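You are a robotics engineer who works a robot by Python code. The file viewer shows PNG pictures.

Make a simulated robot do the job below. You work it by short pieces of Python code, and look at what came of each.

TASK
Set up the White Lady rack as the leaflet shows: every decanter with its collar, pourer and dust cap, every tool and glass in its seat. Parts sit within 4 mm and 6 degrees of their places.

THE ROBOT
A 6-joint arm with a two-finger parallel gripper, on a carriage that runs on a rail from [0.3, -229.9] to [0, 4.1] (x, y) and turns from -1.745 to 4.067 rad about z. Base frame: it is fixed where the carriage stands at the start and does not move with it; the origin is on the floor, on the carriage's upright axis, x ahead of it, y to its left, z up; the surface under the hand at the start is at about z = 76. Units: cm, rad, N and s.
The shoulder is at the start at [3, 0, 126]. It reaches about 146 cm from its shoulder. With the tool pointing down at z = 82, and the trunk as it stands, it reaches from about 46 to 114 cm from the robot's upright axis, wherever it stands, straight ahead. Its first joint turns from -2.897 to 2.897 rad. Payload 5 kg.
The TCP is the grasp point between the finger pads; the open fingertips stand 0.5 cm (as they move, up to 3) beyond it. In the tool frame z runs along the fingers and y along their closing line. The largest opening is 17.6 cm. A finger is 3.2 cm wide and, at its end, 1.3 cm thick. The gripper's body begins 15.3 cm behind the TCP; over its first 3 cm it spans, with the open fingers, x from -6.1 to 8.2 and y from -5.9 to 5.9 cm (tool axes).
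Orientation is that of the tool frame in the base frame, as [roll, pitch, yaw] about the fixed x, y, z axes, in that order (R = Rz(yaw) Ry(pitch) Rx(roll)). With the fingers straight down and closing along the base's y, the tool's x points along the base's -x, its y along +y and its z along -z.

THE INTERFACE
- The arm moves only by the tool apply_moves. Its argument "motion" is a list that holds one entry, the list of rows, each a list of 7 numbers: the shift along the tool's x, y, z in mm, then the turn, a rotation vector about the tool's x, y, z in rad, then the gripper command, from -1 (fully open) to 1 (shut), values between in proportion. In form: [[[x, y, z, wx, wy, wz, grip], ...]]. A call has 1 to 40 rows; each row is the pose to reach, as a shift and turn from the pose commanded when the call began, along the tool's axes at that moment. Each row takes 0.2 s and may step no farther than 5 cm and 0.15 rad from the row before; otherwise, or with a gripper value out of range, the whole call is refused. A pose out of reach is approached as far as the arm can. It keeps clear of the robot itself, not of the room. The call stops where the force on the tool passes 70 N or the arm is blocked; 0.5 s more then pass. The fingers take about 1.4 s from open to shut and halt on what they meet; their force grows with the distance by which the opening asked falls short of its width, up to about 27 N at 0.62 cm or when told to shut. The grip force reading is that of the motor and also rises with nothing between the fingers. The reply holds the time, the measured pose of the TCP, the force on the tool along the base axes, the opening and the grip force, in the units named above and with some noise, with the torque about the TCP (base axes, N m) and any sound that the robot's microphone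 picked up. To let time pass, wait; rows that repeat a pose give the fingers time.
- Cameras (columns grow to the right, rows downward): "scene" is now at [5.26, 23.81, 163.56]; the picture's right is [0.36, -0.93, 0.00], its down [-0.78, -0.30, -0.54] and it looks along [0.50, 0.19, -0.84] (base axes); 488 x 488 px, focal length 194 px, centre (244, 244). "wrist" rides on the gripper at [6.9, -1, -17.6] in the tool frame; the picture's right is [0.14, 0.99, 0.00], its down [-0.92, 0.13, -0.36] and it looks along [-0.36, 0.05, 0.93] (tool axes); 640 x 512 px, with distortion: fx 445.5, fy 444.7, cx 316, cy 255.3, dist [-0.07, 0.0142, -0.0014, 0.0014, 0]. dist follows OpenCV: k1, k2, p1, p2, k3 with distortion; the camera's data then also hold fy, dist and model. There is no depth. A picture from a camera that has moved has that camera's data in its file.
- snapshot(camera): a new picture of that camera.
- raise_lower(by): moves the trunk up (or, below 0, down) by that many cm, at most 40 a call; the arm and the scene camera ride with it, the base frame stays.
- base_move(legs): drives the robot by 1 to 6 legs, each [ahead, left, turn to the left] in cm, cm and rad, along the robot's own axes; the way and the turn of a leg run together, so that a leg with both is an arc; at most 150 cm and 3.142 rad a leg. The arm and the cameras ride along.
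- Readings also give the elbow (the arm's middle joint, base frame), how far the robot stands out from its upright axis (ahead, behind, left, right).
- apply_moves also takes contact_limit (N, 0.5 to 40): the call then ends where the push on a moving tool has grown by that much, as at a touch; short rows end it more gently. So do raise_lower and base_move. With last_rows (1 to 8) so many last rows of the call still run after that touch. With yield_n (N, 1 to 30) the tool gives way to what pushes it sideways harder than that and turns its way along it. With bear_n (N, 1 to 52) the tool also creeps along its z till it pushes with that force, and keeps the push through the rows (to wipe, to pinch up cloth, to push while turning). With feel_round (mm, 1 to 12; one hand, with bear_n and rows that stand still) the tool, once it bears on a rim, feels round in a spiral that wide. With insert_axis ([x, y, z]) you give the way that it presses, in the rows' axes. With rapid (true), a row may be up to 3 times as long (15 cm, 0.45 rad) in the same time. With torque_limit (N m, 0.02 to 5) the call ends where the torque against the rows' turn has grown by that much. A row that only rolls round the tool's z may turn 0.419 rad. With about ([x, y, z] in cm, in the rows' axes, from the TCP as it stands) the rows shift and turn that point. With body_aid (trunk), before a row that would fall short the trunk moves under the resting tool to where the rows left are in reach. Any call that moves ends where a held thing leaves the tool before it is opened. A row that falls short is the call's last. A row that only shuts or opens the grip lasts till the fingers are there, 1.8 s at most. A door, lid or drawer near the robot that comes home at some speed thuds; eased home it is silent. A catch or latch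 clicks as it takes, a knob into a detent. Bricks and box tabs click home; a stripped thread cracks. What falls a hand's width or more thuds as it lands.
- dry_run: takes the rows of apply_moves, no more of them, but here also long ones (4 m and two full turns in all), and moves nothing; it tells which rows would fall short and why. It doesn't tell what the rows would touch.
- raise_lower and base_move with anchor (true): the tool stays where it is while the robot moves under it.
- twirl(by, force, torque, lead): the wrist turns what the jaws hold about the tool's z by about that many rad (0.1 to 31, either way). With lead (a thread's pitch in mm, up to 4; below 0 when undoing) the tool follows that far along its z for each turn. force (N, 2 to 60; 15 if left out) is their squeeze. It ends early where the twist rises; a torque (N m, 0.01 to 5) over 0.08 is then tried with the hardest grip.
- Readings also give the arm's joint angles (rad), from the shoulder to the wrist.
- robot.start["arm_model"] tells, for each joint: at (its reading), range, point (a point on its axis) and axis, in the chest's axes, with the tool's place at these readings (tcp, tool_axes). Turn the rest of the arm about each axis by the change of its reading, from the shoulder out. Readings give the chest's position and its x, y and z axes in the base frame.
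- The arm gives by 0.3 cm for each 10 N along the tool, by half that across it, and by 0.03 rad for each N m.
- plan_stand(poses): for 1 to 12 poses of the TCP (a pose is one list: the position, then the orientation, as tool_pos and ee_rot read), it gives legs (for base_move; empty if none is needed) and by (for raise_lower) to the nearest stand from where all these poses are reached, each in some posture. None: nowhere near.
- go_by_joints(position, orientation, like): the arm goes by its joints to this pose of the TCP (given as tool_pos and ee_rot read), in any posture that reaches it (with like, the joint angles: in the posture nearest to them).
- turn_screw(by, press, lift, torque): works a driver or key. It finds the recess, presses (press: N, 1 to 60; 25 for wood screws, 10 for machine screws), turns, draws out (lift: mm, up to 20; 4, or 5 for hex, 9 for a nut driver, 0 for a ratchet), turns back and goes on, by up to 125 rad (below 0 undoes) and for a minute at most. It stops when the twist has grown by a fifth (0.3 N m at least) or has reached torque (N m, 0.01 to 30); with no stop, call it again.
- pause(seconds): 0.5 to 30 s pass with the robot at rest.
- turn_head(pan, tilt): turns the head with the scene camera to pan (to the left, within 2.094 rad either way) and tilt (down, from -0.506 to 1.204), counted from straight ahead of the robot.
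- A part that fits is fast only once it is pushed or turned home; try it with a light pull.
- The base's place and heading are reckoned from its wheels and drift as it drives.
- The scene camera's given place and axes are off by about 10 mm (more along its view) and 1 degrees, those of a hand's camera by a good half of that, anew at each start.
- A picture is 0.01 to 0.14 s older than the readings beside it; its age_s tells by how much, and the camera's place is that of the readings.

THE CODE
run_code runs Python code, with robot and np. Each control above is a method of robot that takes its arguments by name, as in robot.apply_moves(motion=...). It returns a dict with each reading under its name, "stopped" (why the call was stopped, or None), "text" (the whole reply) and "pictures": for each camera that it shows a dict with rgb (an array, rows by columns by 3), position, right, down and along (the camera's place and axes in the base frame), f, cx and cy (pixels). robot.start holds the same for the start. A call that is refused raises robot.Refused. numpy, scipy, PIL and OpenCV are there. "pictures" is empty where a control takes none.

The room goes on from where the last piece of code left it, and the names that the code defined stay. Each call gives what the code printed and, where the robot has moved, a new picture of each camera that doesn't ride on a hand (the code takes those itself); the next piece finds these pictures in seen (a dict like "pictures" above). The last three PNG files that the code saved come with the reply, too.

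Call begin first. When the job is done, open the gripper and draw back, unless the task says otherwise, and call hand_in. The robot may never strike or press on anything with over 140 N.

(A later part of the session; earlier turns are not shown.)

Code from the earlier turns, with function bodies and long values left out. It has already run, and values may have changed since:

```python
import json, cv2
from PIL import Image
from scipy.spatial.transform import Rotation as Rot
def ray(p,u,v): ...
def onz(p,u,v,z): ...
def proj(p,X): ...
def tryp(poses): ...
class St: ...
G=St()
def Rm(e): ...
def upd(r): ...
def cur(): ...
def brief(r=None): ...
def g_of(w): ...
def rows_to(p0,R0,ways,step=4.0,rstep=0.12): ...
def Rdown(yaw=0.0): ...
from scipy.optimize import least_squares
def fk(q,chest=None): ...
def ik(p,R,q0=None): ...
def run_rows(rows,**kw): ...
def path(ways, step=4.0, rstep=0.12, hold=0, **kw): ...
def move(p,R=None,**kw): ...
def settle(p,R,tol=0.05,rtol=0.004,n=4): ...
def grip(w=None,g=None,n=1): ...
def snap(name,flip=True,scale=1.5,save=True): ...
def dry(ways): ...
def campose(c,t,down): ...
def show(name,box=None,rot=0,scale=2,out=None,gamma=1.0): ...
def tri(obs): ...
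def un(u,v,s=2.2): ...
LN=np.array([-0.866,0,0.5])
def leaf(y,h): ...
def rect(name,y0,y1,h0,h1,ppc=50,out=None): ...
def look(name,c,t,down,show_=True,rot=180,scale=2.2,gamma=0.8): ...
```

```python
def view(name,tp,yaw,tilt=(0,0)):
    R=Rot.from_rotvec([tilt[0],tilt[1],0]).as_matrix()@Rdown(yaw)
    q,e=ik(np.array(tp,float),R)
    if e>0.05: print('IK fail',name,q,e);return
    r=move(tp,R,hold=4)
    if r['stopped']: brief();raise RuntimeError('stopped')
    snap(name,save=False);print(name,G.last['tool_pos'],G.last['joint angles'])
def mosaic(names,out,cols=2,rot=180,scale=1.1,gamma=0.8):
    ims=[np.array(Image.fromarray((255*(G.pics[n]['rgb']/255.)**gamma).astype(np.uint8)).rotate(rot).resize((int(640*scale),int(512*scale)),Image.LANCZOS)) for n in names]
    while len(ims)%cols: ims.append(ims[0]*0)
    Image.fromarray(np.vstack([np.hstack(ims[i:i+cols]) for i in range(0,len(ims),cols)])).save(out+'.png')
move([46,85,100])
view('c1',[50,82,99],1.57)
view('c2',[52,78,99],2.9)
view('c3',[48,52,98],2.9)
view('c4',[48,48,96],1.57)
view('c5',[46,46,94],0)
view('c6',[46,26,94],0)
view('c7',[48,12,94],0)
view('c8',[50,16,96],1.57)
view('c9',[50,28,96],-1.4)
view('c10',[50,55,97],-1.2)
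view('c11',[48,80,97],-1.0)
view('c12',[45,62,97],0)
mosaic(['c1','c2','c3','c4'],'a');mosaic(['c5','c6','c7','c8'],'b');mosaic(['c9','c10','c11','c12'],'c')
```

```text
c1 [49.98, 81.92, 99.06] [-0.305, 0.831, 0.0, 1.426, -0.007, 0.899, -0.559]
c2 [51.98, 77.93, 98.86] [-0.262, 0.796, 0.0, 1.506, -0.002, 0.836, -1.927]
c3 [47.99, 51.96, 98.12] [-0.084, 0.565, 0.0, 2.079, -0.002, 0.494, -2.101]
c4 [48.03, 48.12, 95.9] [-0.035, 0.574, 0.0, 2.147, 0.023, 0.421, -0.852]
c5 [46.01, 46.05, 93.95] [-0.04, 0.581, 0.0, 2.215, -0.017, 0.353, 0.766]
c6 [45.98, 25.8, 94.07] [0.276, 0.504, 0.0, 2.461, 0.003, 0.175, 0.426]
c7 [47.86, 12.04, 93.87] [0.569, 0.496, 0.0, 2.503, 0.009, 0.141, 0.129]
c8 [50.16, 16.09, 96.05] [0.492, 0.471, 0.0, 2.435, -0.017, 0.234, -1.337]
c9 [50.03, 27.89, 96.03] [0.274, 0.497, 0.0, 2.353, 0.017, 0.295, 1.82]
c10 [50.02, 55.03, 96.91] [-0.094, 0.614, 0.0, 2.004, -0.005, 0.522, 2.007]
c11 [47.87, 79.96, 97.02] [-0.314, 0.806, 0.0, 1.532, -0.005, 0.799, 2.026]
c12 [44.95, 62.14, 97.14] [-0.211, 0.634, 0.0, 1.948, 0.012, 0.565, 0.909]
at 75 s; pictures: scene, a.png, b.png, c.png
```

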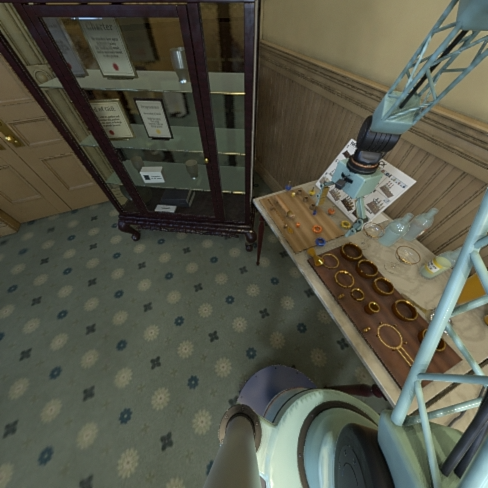

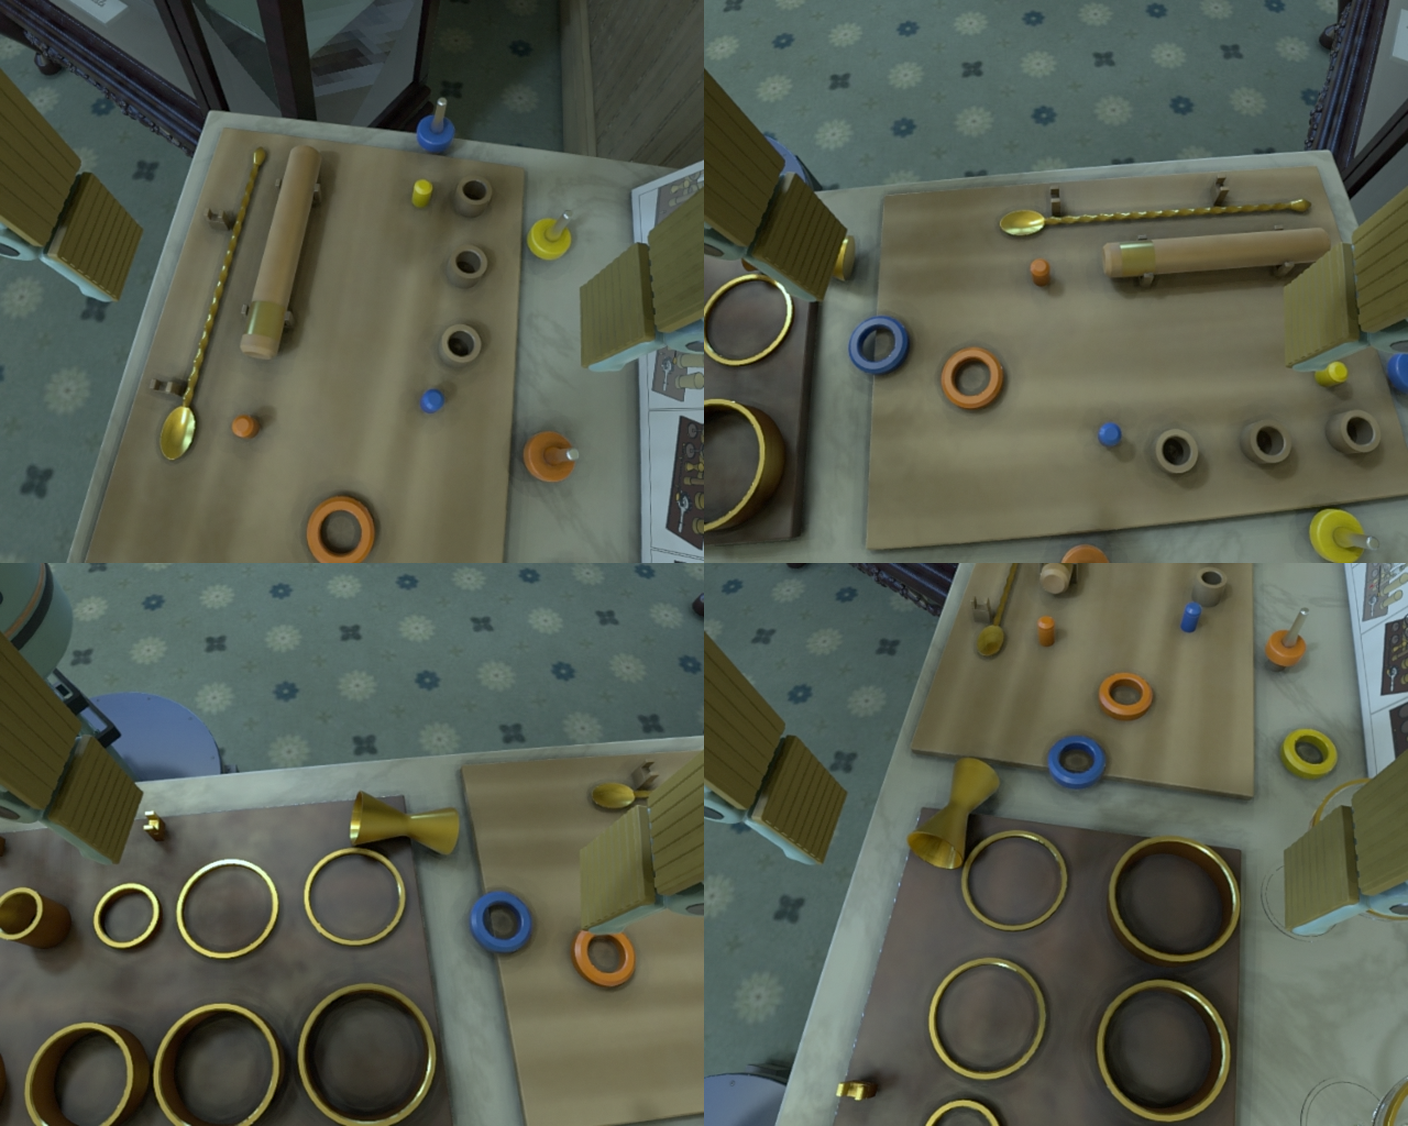

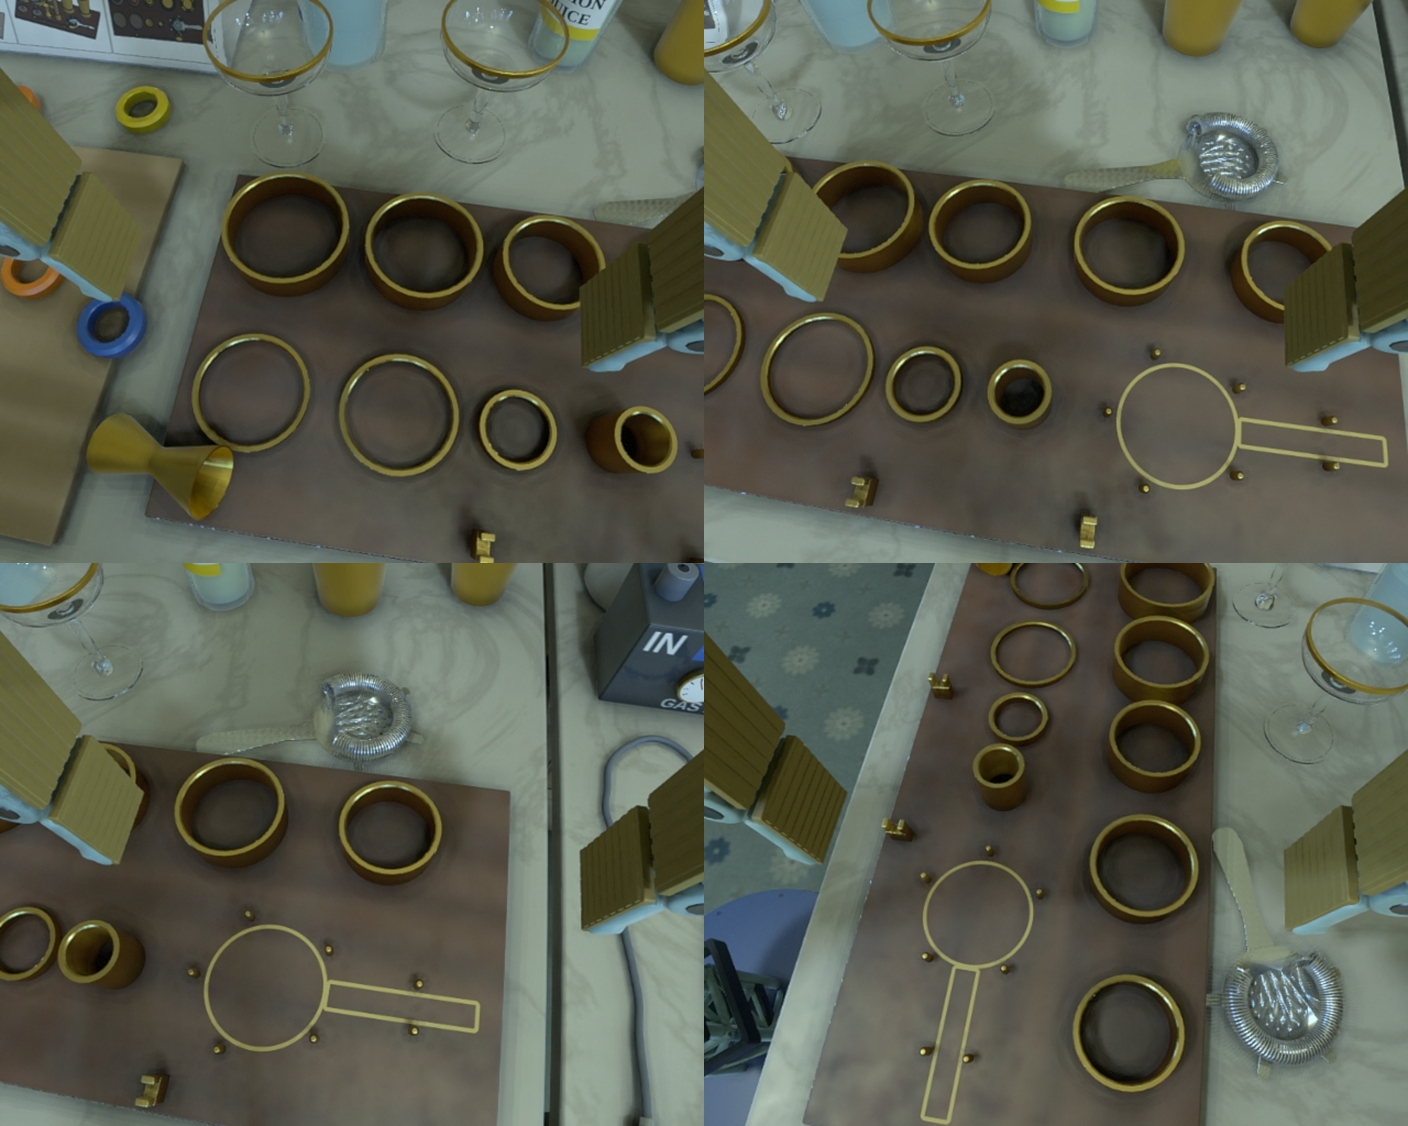

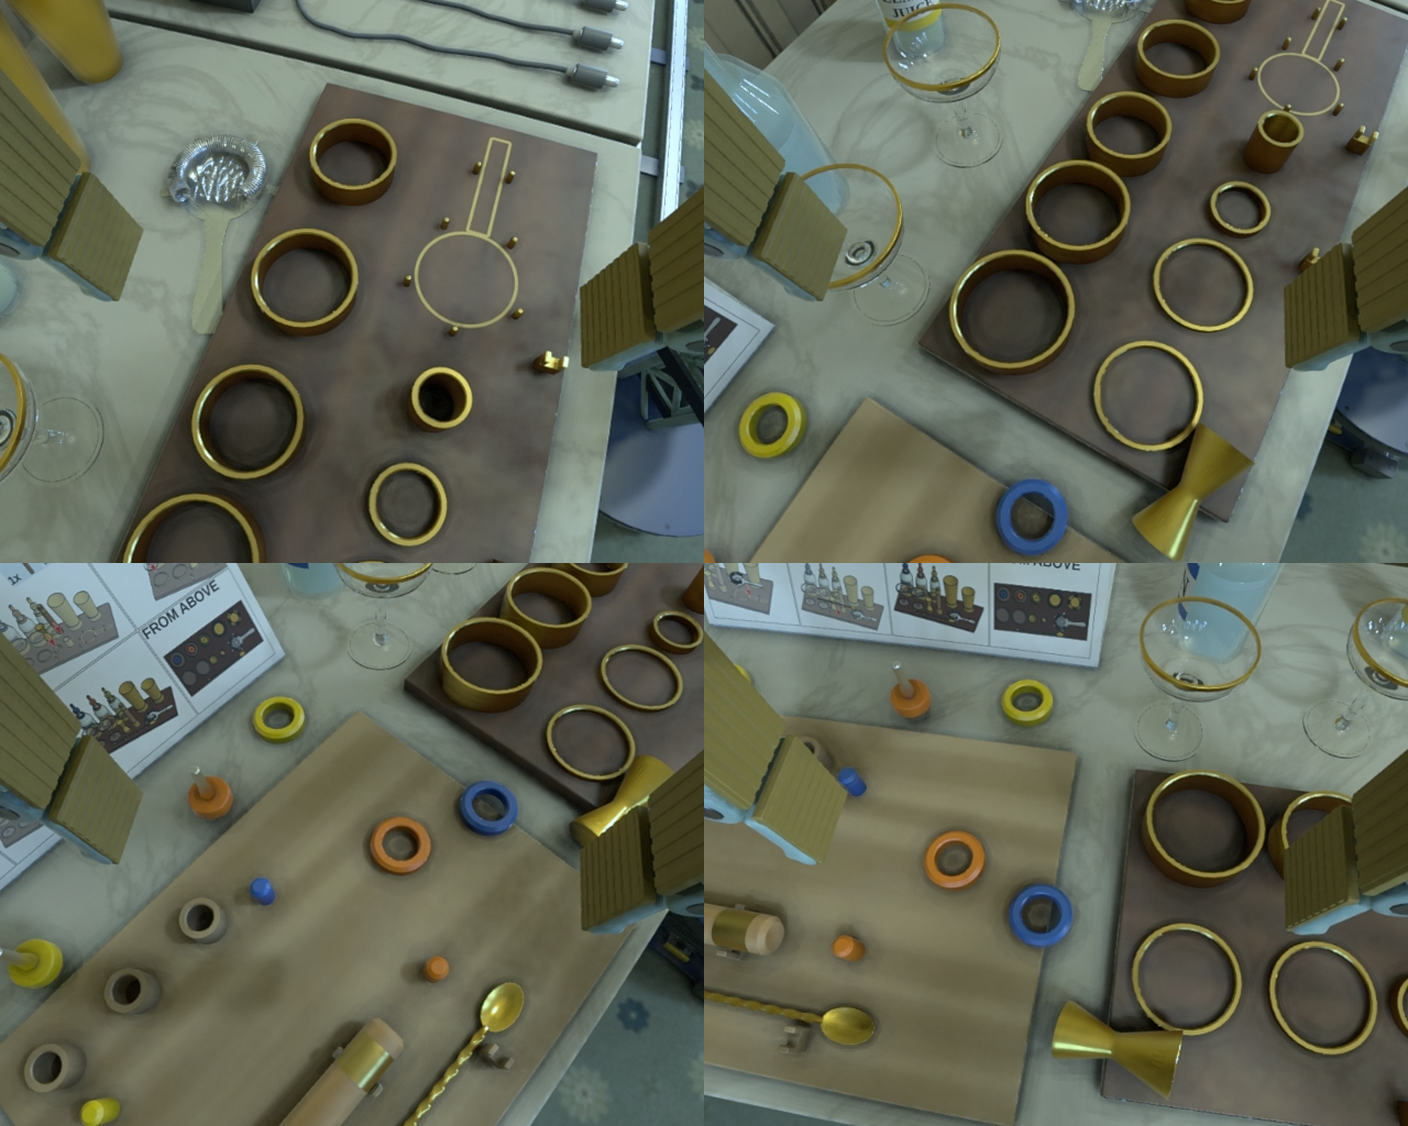

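```python
from scipy.ndimage import map_coordinates, gaussian_filter
def um(u,v,s=1.1):
    u=u%704;v=v%563
    return 640-u/s-0.5,512-v/s-0.5
ini={'S1':[('c5',286,228),('c4',1175,899)],'S2':[('c5',424,247),('c4',1164,1042),('c6',866,210)],'S3':[('c6',980,225),('c9',248,421),('c8',1154,738)],
'T1':[('c6',1129,245),('c9',305,277),('c8',1144,866)],'T2':[('c7',390,827),('c9',353,155),('c8',1129,1032)],
'G1':[('c5',251,392),('c4',1015,880)],'G2':[('c5',399,414),('c4',987,1018),('c8',1034,652)],'J':[('c5',518,430),('c9',407,504),('c8',1019,715)],
'M':[('c6',1020,391),('c9',442,396),('c8',999,764)],'ST':[('c6',1178,426),('c9',467,279),('c8',978,914)]}
RING={}
for k,o in ini.items():
    X,e=tri([(n,*um(u,v)) for n,u,v in o]);print(k,X,e);RING[k]=X
def circ(c,r,n=72,ax=None):
    a=np.linspace(0,2*np.pi,n,endpoint=False)
    if ax is None: e1,e2=np.array([1.,0,0]),np.array([0,1.,0])
    else:
        ax=np.array(ax,float);ax/=np.linalg.norm(ax);e1=np.cross(ax,[0.13,0.21,0.97] if abs(ax[2])<0.8 else [1,0,0]);e1/=np.linalg.norm(e1);e2=np.cross(ax,e1)
    return np.array(c)+r*(np.outer(np.cos(a),e1)+np.outer(np.sin(a),e2))
def topview(name,x0,x1,y0,y1,z,ppc=30,gamma=0.8,p=None):
    p=p or G.pics[name]
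    xs=x1-(np.arange(int((x1-x0)*ppc))+.5)/ppc;ys=y1-(np.arange(int((y1-y0)*ppc))+.5)/ppc
    Y,X=np.meshgrid(ys,xs)
    uv=proj(p,np.stack([X,Y,X*0+z],-1).reshape(-1,3)).reshape(*X.shape,2).astype(np.float32)
    im=cv2.remap(p['rgb'],uv[...,0],uv[...,1],cv2.INTER_CUBIC)
    return (255*(im/255.)**gamma).astype(np.uint8)
# radius scan
for k,n in dict(S1='c5',S2='c5',S3='c6',T1='c6',T2='c7',G1='c5',G2='c5',J='c6',M='c6',ST='c7').items():
    p=G.pics[n];g=p['rgb'].astype(float);g=g[...,0]+g[...,1]-g[...,2]
    rs=np.arange(1.2,5,0.05);sc=[np.median(map_coordinates(g,proj(p,circ(RING[k],r))[:,::-1].T,order=1)) for r in rs]
    RING[k]=np.r_[RING[k][:3],rs[np.argmax(gaussian_filter(np.array(sc),2))]] ; print(k,RING[k])
```

```text
S1 [56.452 52.968 76.064] [0.248, 0.248]
S2 [55.308 42.156 79.094] [0.34, 0.435, 0.239]
S3 [55.901 33.957 77.722] [0.157, 0.091, 0.074]
T1 [55.835 22.236 77.588] [0.131, 0.111, 0.094]
T2 [55.637 10.432 77.943] [0.504, 0.101, 0.459]
G1 [43.337 53.42  73.942] [0.296, 0.296]
G2 [43.532 42.304 77.093] [0.617, 0.496, 0.574]
J [43.443 35.157 77.489] [0.87, 0.779, 0.487]
M [43.436 28.45  79.682] [0.129, 0.092, 0.146]
ST [43.182 17.24  74.906] [0.249, 0.158, 0.195]
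S1 [56.452 52.968 76.064  4.75 ]
S2 [55.308 42.156 79.094  4.15 ]
S3 [55.901 33.957 77.722  3.7  ]
T1 [55.835 22.236 77.588  3.95 ]
T2 [55.637 10.432 77.943  3.4  ]
G1 [43.337 53.42  73.942  4.4  ]
G2 [43.532 42.304 77.093  3.5  ]
J [43.443 35.157 77.489  2.3  ]
M [43.436 28.45  79.682  1.85 ]
ST [43.182 17.24  74.906  3.35 ]
at 75 s; pictures: none, as the robot has not moved
```

```python
HE=np.zeros(6)
def cam(name,he=None,dv=None):
    he=HE if he is None else he
    p=dict(G.pics[name]) if isinstance(name,str) else dict(name)
    Rc=np.stack([p['right'],p['down'],p['along']],1);Rc=Rot.from_matrix(Rc).as_matrix()
    pos=np.array(p['position'],float)+Rc@he[:3];Rc=Rc@Rot.from_rotvec(he[3:6]).as_matrix()
    if dv is not None: pos=pos+dv[:3];Rc=Rot.from_rotvec(dv[3:]).as_matrix()@Rc
    p['position']=pos;p['right'],p['down'],p['along']=Rc.T
    return p
# joint fit of centres first
keys=list(ini)
def f(x):
    res=[x[:3]/0.6*1.0,x[3:6]/0.01*1.0]
    for i,k in enumerate(keys):
        for n,u,v in ini[k]: res.append((proj(cam(n,x[:6]),x[6+3*i:9+3*i])[0]-um(u,v))/1.5)
    return np.concatenate(res)
s=least_squares(f,np.r_[np.zeros(6),np.concatenate([RING[k][:3] for k in keys])]);HE=s.x[:6];print(HE,np.sqrt(np.mean(s.fun**2)))
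for i,k in enumerate(keys): RING[k][:3]=s.x[6+3*i:9+3*i];print(k,RING[k])
FM=np.zeros((512,640),np.uint8)
for poly in [[(0,120),(165,325),(200,335),(295,455),(245,610),(195,610),(80,530),(0,530)],[(1408,360),(1285,465),(1270,478),(1150,570),(1155,745),(1250,752),(1330,712),(1408,720)]]:
    cv2.fillPoly(FM,[np.array([un(*q) for q in poly]).round().astype(np.int32)],1)
FM=cv2.dilate(FM,np.ones((9,9),np.uint8))
def inview(uv,mask=FM,m=6):
    ok=(uv[:,0]>m)&(uv[:,0]<640-m)&(uv[:,1]>m)&(uv[:,1]<512-m)
    if mask is not None:
        ii=np.clip(uv.round().astype(int),0,[639,511]);ok&=mask[ii[:,1],ii[:,0]]==0
    return ok
def ridge(p,c,r,win,n=72):
    g=p['rgb'].astype(float);g=np.minimum(g[...,1],140)
    uv=proj(p,circ(c,r,n));uv2=proj(p,circ(c,r+0.05,n))
    t=np.roll(uv,-1,0)-np.roll(uv,1,0);nn=np.stack([t[:,1],-t[:,0]],1);nn/=np.linalg.norm(nn,axis=1)[:,None]
    ok=inview(uv)&((circ(c,r,n)-p['position'])@p['along']>0.72*np.linalg.norm(circ(c,r,n)-p['position'],axis=1))
    s=np.arange(-win-6,win+6.01,0.25);out=[]
    for i in np.where(ok)[0]:
        pr=map_coordinates(g,(uv[i]+s[:,None]*nn[i])[:,::-1].T,order=1,mode='nearest')
        sm=gaussian_filter(pr,4);cand=np.abs(s)<=win;j=np.argmax(np.where(cand,sm,-1))
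        a=j;lo=pr[max(0,j-24):j+1].min();hi=pr[j:j+25].min()
        if pr[j]-max(lo,hi)<25: continue
        ta=(pr[j]+lo)/2;tb=(pr[j]+hi)/2
        a=j
        while a>0 and pr[a]>ta:a-=1
        b=j
        while b<len(s)-1 and pr[b]>tb:b+=1
        sa=s[a]+0.25*(ta-pr[a])/(pr[a+1]-pr[a]+1e-9);sb=s[b]-0.25*(tb-pr[b])/(pr[b-1]-pr[b]+1e-9)
        out.append((*(uv[i]+nn[i]*(sa+sb)/2),sb-sa))
    return np.array(out).reshape(-1,3)
def normpts(p,uv):
    K=np.array([[p['f'],0,p['cx']],[0,p['fy'],p['cy']],[0,0,1]])
    return np.c_[cv2.undistortPointsIter(np.array(uv,float).reshape(-1,1,2),K,np.array(p['dist']),None,None,(3,30,1e-9))[:,0],np.ones(len(uv))]
def rays(p,xy): return xy@np.stack([p['right'],p['down'],p['along']])
views=['v1','c3','c4','c5','c6','c7','c8','c9','c10','c11','c12']
DV={n:np.zeros(6) for n in views}
for it,win in enumerate([9,6,4,3,2]):
    obs=[]
    for n in views:
        p=cam(n,HE,DV[n])
        for i,k in enumerate(keys):
            e=ridge(p,RING[k][:3],RING[k][3],win)
            if len(e)>20:
                e=e[e[:,2]<np.median(e[:,2])*1.25];obs.append((n,i,normpts(p,e[:,:2])))
    nk=len(keys)
    def f(x):
        res=[x[:3]/0.6,x[3:6]/0.01];cams={}
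        for j,n in enumerate(views):
            dv=x[6+4*nk+6*j:12+4*nk+6*j];cams[n]=cam(n,x[:6],dv);res+=[dv[:3]/0.01,dv[3:]/0.0003]
        for n,i,xy in obs:
            p=cams[n];c=x[6+4*i:10+4*i];d=rays(p,xy);P=p['position']+d*((c[2]-p['position'][2])/d[:,2])[:,None]
            res.append((np.linalg.norm(P[:,:2]-c[:2],axis=1)-c[3])/0.05)
        return np.concatenate(res)
    s=least_squares(f,np.r_[HE,np.concatenate([RING[k] for k in keys]),np.concatenate([DV[n] for n in views])],loss='soft_l1',x_scale='jac',max_nfev=25)
    HE=s.x[:6]
    for i,k in enumerate(keys): RING[k]=s.x[6+4*i:10+4*i]
    for j,n in enumerate(views): DV[n]=s.x[6+4*nk+6*j:12+4*nk+6*j]
    print(it,HE*[1,1,1,1000,1000,1000],len(s.fun),np.median(np.abs(s.fun))*0.05)
for k in keys: print(k,RING[k])
for n in views: print(n,DV[n]*[1,1,1,1000,1000,1000])
```

```text
[-0.197  0.516  0.078 -0.009  0.006 -0.014] 0.5748496224262163
S1 [55.625 52.639 79.606  4.75 ]
S2 [55.71  42.615 79.497  4.15 ]
S3 [55.387 33.375 80.323  3.7  ]
T1 [55.51  22.417 80.11   3.95 ]
T2 [55.551 10.95  80.124  3.4  ]
G1 [43.692 52.868 77.724  4.4  ]
G2 [43.741 42.616 78.253  3.5  ]
J [43.76  34.921 78.944  2.3  ]
M [43.815 28.062 82.094  1.85 ]
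ST [43.761 17.573 77.643  3.35 ]
0 [ -0.348   0.513  -0.373 -16.379   8.172  -6.606] 4762 0.016370493058941227
1 [ -0.357   0.866  -1.308 -16.647   8.383  -6.623] 4893 0.016130060935015678
2 [ -0.357   0.862  -1.309 -16.749   8.398  -6.615] 4909 0.016192523024533223
3 [ -0.357   0.868  -1.324 -16.746   8.381  -6.622] 4908 0.016156949273043786
4 [ -0.357   0.875  -1.341 -16.736   8.392  -6.625] 4910 0.01617286733287382
S1 [55.387 52.45  82.422  4.333]
S2 [55.402 42.457 82.417  3.947]
S3 [55.416 33.258 82.393  3.454]
T1 [55.438 22.456 82.183  3.703]
T2 [55.456 10.943 82.146  3.357]
G1 [43.82  52.744 80.192  3.763]
G2 [43.821 42.746 80.187  3.764]
J [43.823 34.953 80.583  2.331]
M [43.824 28.146 83.577  1.733]
ST [43.848 17.748 79.645  3.985]
v1 [-0.038 -0.013 -0.    -0.035  0.566 -0.33 ]
c3 [-0.007 -0.004 -0.053  0.155  0.028  1.019]
c4 [ 0.009 -0.001  0.005  0.051 -0.649 -0.095]
c5 [ 0.011  0.011  0.001  1.11  -1.153  0.869]
c6 [-0.018  0.055  0.015  0.45   0.11   0.052]
c7 [ 0.04  -0.015 -0.02  -0.964 -0.64  -0.126]
c8 [-0.003  0.001  0.084  0.819 -0.095  1.182]
c9 [ 0.017  0.009 -0.011  1.912 -0.932 -0.442]
c10 [-0.083 -0.002 -0.001  0.458  1.264 -0.293]
c11 [ 0.001 -0.    -0.001  0.439 -0.11   0.105]
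c12 [ 0.003 -0.003  0.006 -0.101 -0.184 -0.128]
at 75 s; pictures: none, as the robot has not moved
```

```python
move([48,45,100],Rdown(0))
view('c13',[46,36,92],0,(0,0.55))
view('c14',[48,36,94],0,(0.55,0.25))
view('c15',[48,30,94],0,(-0.55,0.25))
view('c16',[48,34,93],0,(0,-0.4))
view('c17',[58,40,103],0,(0,-0.55))
view('c18',[60,18,103],0,(0,-0.45))
mosaic(['c13','c14','c15','c16'],'a');show('c17',rot=180,scale=2.2,gamma=.8);show('c18',rot=180,scale=2.2,gamma=.8)
```

```text
c13 [45.95, 35.87, 92.22] [0.246, 0.744, 0.0, 2.033, 0.295, 0.892, 0.215]
c14 [48.09, 36.09, 93.94] [0.461, 0.649, 0.0, 2.325, 1.166, 0.642, -0.867]
c15 [47.99, 30.08, 93.94] [0.051, 0.726, 0.0, 2.046, -0.328, 0.939, 0.929]
IK fail c16 [-0.012  0.556  0.     2.547 -2.29   0.362  3.002] 0.9195948022861677
c17 [58.04, 39.94, 102.9] [-0.023, 0.452, 0.0, 2.368, -1.836, 0.374, 2.506]
c18 [59.94, 17.95, 102.95] [0.433, 0.37, 0.0, 2.499, -2.534, 0.202, 2.794]
Traceback (most recent call last):
  File "code16", line 9, in <module>
    mosaic(['c13','c14','c15','c16'],'a');show('c17',rot=180,scale=2.2,gamma=.8);show('c18',rot=180,scale=2.2,gamma=.8)
    ~~~~~~^^^^^^^^^^^^^^^^^^^^^^^^^^^^^^^
  File "code13", line 10, in mosaic
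    ims=[np.array(Image.fromarray((255*(G.pics[n]['rgb']/255.)**gamma).astype(np.uint8)).rotate(rot).resize((int(640*scale),int(512*scale)),Image.LANCZOS)) for n in names]
                                        ~~~~~~^^^
KeyError: 'c16'
at 89 s; pictures: scene
```

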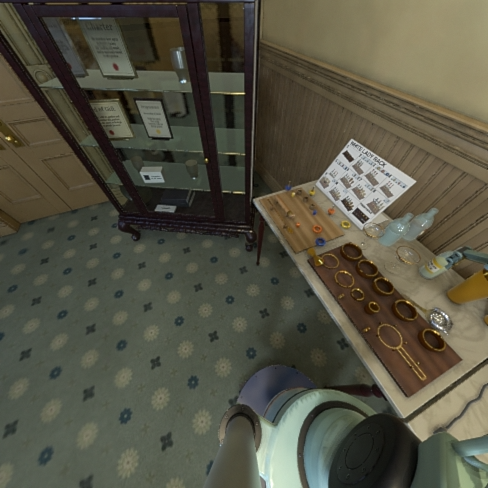

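```python
mosaic(['c13','c14','c15','c12'],'a');show('c17',rot=180,scale=2.2,gamma=.8);show('c18',rot=180,scale=2.2,gamma=.8)
def calib(views,wins):
    global HE
    for n in views: DV.setdefault(n,np.zeros(6))
    nk=len(keys)
    for it,win in enumerate(wins):
        obs=[]
        for n in views:
            p=cam(n,HE,DV[n])
            for i,k in enumerate(keys):
                e=ridge(p,RING[k][:3],RING[k][3],win)
                if len(e)>20:
                    e=e[e[:,2]<np.median(e[:,2])*1.25];obs.append((n,i,normpts(p,e[:,:2])))
        def f(x):
            res=[x[:3]/0.6,x[3:6]/0.01];cams={}
            for j,n in enumerate(views):
                dv=x[6+4*nk+6*j:12+4*nk+6*j];cams[n]=cam(n,x[:6],dv);res+=[dv[:3]/0.01,dv[3:]/0.0003]
            n0=sum(len(r) for r in res)
            for n,i,xy in obs:
                p=cams[n];c=x[6+4*i:10+4*i];d=rays(p,xy);P=p['position']+d*((c[2]-p['position'][2])/d[:,2])[:,None]
                e=(np.linalg.norm(P[:,:2]-c[:2],axis=1)-c[3])/0.05
                res.append(np.sign(e)*np.sqrt(2*(np.sqrt(1+e*e)-1)))
            return np.concatenate(res)
        s=least_squares(f,np.r_[HE,np.concatenate([RING[k] for k in keys]),np.concatenate([DV[n] for n in views])],x_scale='jac',max_nfev=25)
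        HE=s.x[:6]
        for i,k in enumerate(keys): RING[k]=s.x[6+4*i:10+4*i]
        for j,n in enumerate(views): DV[n]=s.x[6+4*nk+6*j:12+4*nk+6*j]
        print(it,HE*[1,1,1,1000,1000,1000],len(s.fun),np.median(np.abs(s.fun))*0.05)
    for k in keys: print(k,RING[k])
    for n in views: print(n,DV[n]*[1,1,1,1000,1000,1000])
# restart from zero offset along the tool axis
dz=np.array([0,-0.362,0.932]);a=-(HE[:3]@dz);HE[:3]+=a*dz
for k in keys: RING[k][2]-=a
views=views+['c13','c14','c15','m2']
calib(views,[10,7,4,3,2])
```

```text
0 [ -0.356   0.182   0.466 -16.447   8.199  -7.057] 6307 0.0168712596682687
1 [ -0.353   0.182   0.466 -16.455   8.146  -7.091] 6345 0.017013819863901172
2 [ -0.353   0.181   0.464 -16.498   8.153  -7.103] 6371 0.017010084250379556
3 [ -0.353   0.18    0.463 -16.533   8.152  -7.11 ] 6371 0.017017052448443853
4 [ -0.353   0.18    0.463 -16.529   8.149  -7.11 ] 6373 0.017012918310691762
S1 [55.389 52.436 80.466  4.33 ]
S2 [55.406 42.437 80.468  3.948]
S3 [55.419 33.237 80.457  3.455]
T1 [55.439 22.439 80.258  3.704]
T2 [55.458 10.935 80.229  3.354]
G1 [43.816 52.726 78.245  3.759]
G2 [43.82  42.725 78.245  3.765]
J [43.826 34.929 78.647  2.335]
M [43.828 28.122 81.65   1.738]
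ST [43.855 17.731 77.728  3.982]
v1 [-0.018 -0.014 -0.002 -0.175  0.663 -0.414]
c3 [-0.007 -0.015 -0.02  -0.137  0.02   0.508]
c4 [ 0.015 -0.015  0.003 -0.398 -0.517 -0.169]
c5 [ 0.021  0.023  0.004  0.729 -0.702  0.529]
c6 [-0.012  0.024  0.012  0.763  0.169  0.138]
c7 [ 0.033 -0.025 -0.015 -0.899 -0.935 -0.374]
c8 [-0.011  0.003  0.041  1.037  0.183  0.665]
c9 [ 0.033  0.016 -0.017  0.878 -0.997 -0.313]
c10 [-0.055 -0.001 -0.002  0.104  1.704 -0.807]
c11 [-0.003  0.002 -0.005  0.364  0.072 -0.   ]
c12 [ 0.006 -0.006  0.004 -0.178 -0.221 -0.109]
c13 [ 0.016  0.029 -0.047  0.883 -0.45   0.084]
c14 [-0.026 -0.008  0.01   0.333  0.573  0.252]
c15 [-0.016 -0.015  0.024 -0.743  0.207 -0.545]
m2 [ 0.025  0.002  0.011 -0.098 -0.833  0.319]
at 89 s; pictures: a.png, c17.png, c18.png
```

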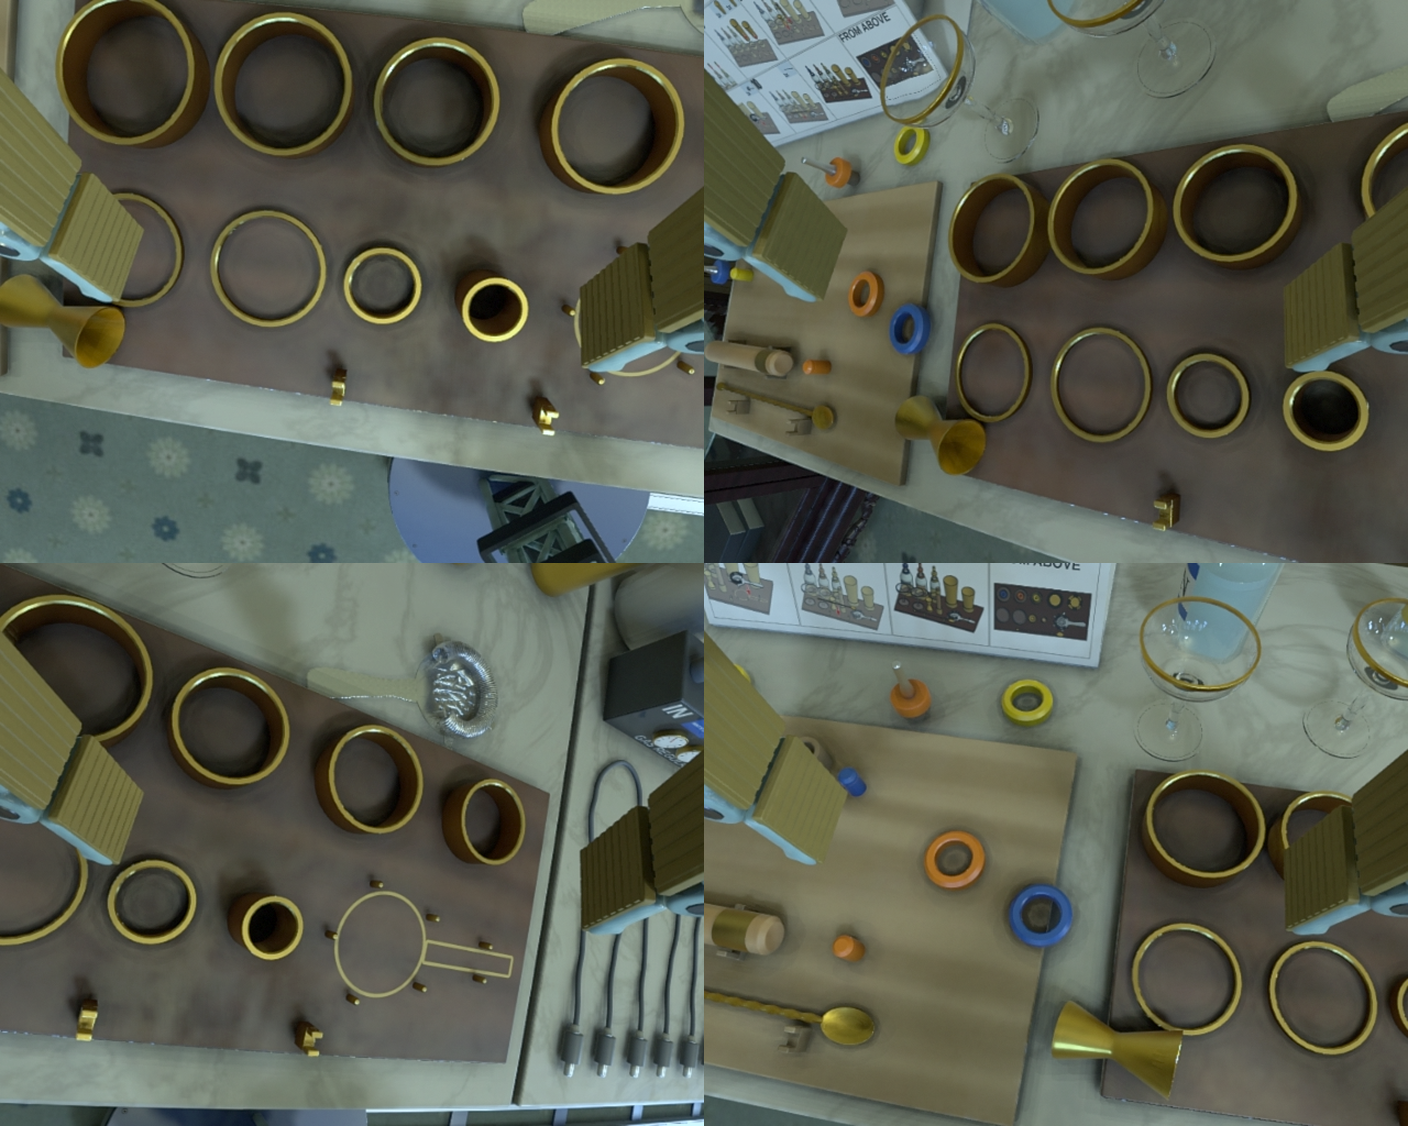

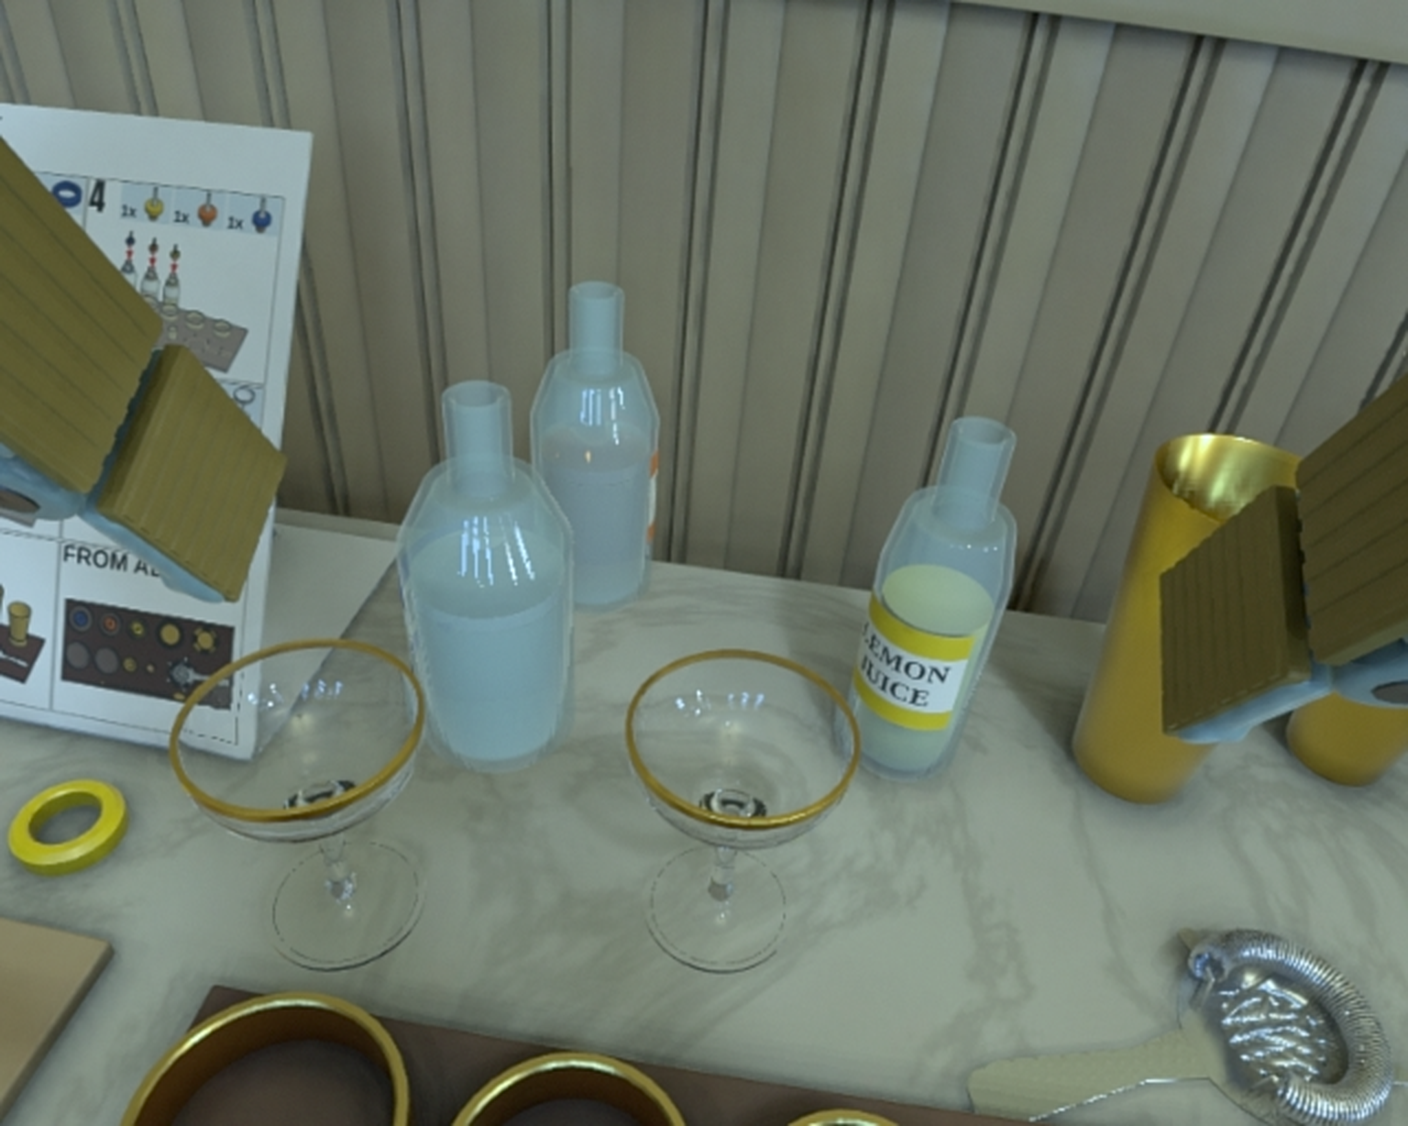

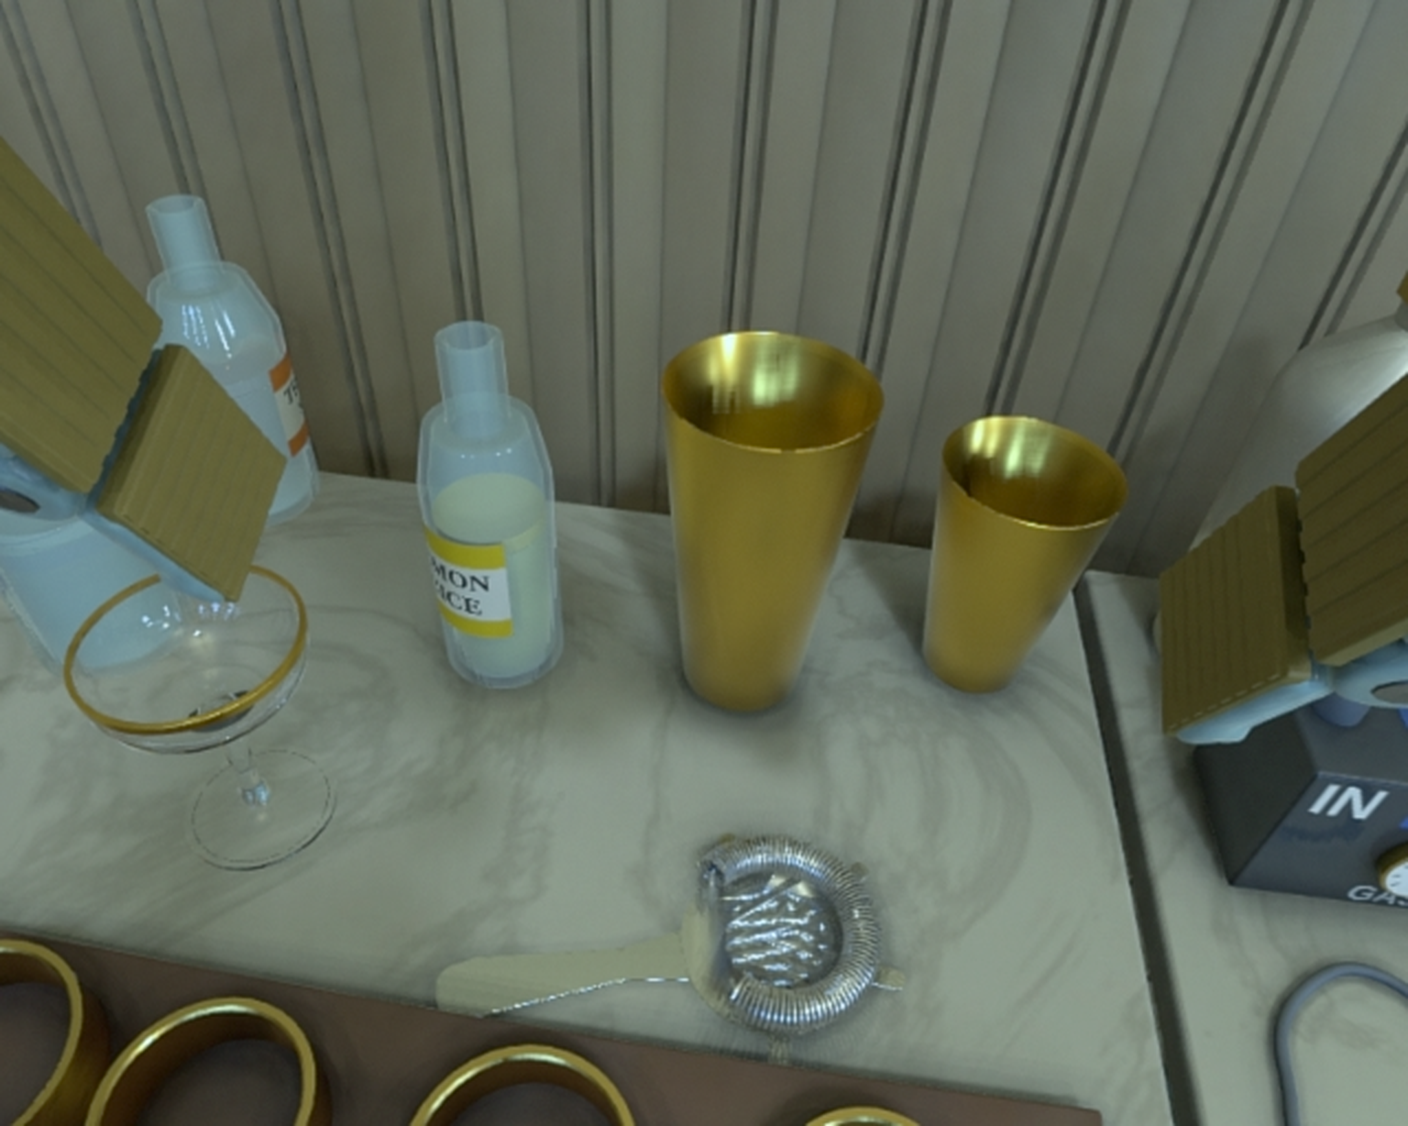

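```python
def P(n): return cam(n,HE,DV.get(n))
def T3(*o):
    return tri([(P(n),*(un(u,v) if n!='v1' else (u/2-.5,v/2-.5))) for n,u,v in o])
est=dict(gin=T3(('v1',1060,922),('c17',476,396)),ora=T3(('c17',597,291),('c18',176,206)),lem=T3(('v1',606,928),('c17',983,433),('c18',468,337)),
 T1=T3(('v1',340,888),('c18',773,391)),T2=T3(('v1',128,836),('c18',1034,472)),gl2=T3(('v1',810,643),('c17',743,738),('c18',186,647)),
 gl2f=T3(('v1',773,545),('c17',717,908),('c18',263,808)),gl1f=T3(('m2',1214,224),('c17',349,905)),
 ypt=T3(('m1',487,166),('m2',91,66),('m3',703,89),('l0',222,963)),opt=T3(('m1',945,214),('m2',564,81),('m3',1278,116),('l0',775,1011)),
 ycap=T3(('m1',382,451),('m3',567,432)),bcap=T3(('m1',834,448),('m2',458,357),('m3',1151,412)),ocap=T3(('m1',892,812),('m2',486,773),('m3',1299,893)),
 ocol=T3(('m1',1063,626),('m2',723,557)),ycol=T3(('m1',1150,263),('m2',866,152)),
 matBR=T3(('m1',1265,389),('m2',996,286),('c17',110,941)),leafBR=T3(('m1',1283,183),('m2',1032,67),('c17',251,759)),
 rackBL=T3(('m2',1150,326),('c17',216,986)),tabFL=T3(('m1',119,967),('m3',193,1118)))
for k,v in est.items(): print(k,*v)
print(tri([(P('m3'),*un(338,349)),(P('c1'),*um(442,102))]))
```

```text
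gin [77.979 51.64  95.321] [0.123, 0.123]
ora [91.439 49.755 95.139] [0.029, 0.029]
lem [81.128 30.668 95.167] [0.123, 0.058, 0.141]
T1 [82.023 17.927 93.746] [0.158, 0.158]
T2 [84.804  5.425 89.45 ] [0.124, 0.124]
gl2 [69.189 39.005 87.294] [0.05, 0.041, 0.078]
gl2f [69.19  38.943 76.087] [0.297, 0.128, 0.255]
gl1f [66.511 55.055 75.917] [0.068, 0.068]
ypt [64.463 96.749 83.024] [0.107, 0.027, 0.087, 0.039]
opt [64.834 78.777 82.916] [0.065, 0.005, 0.096, 0.035]
ycap [53.242 99.816 79.666] [0.099, 0.099]
bcap [55.954 81.628 79.455] [0.095, 0.044, 0.069]
ocap [42.177 77.554 79.441] [0.131, 0.055, 0.088]
ocol [50.389 71.473 77.954] [0.011, 0.011]
ycol [67.402 68.627 77.047] [0.036, 0.036]
matBR [62.149 63.266 77.106] [0.006, 0.02, 0.016]
leafBR [72.524 62.568 76.81 ] [0.027, 0.124, 0.121]
rackBL [60.936 57.848 77.611] [0.024, 0.024]
tabFL [ 31.607 106.138  79.474] [0.09, 0.09]
(array([ 53.544, 106.108,  83.267]), [0.036, 0.036])
at 89 s; pictures: none, as the robot has not moved
```

```python
def simpath(ways,step=2.0,rstep=0.06,verbose=True):
    ways=[(np.array(w[0],float),w[1],0) for w in ways]
    p0,R0=cur();rows=rows_to(p0,R0,ways,step,rstep);q=np.array(G.last['joint angles']);Q=[q];worst=0
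    for r in rows:
        q,e=ik(p0+R0@np.array(r[:3])/10,R0@Rot.from_rotvec(r[3:6]).as_matrix(),q);Q.append(q);worst=max(worst,e)
    Q=np.array(Q);j=np.abs(np.diff(Q,axis=0)).max()
    if verbose: print('err %.2f maxjump %.2f min|q6| %.2f'%(worst,j,np.abs(Q[:,5]).min()),'end',Q[-1])
    return worst,j,Q
def goj(p,R,like=None):
    like=list(map(float,like if like is not None else [0,0.6,0,2.0,0,0.6,0.7]))
    r=upd(robot.go_by_joints(position=[float(x) for x in p],orientation=[float(x) for x in Rot.from_matrix(R).as_euler('xyz')],like=like));return r
move([58,25,114])
q,e=ik(np.array([55,35,114.]),Rdown(0),[0,0.6,0,2.0,0,0.6,0.7]);print(q,e)
goj([55,35,114],Rdown(0),q);brief()
r=upd(robot.raise_lower(by=-10));brief();print(G.last['chest position'])
for i,w in enumerate([12,8,6,4,2,0]):
    grip(w=w,n=2);snap('f%d'%i,save=False);print(w,G.last['grip_width'],G.last['grip_force'])
mosaic(['f0','f1','f2','f3'],'a');mosaic(['f4','f5'],'b')
```

```text
[ 0.201  0.321  0.     2.063 -0.     0.757  0.507] 9.855818594580606e-15
t 92.8 pos [55.01, 35.01, 114.09] rot [-3.137, 0.003, -3.141] F [-0.3, 0.1, 0.1] T [0.01, -0.05, 0.01] w 17.6 gf 0.0 q [0.197, 0.319, 0.0, 2.065, -0.007, 0.756, 0.515]  
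t 94.7 pos [54.94, 35.13, 103.95] rot [3.139, 0.003, 3.141] F [-0.2, -0.7, 0.1] T [-0.02, -0.01, 0.0] w 17.6 gf 0.1 q [0.201, 0.318, 0.0, 2.065, 0.0, 0.756, 0.508]  
[0.03, 3.83, 108.03]
12 12.01 0.0
8 8.03 0.2
6 6.0 0.0
4 4.01 0.1
2 1.99 0.1
0 0.01 20.9
at 101 s; pictures: scene, a.png, b.png
```

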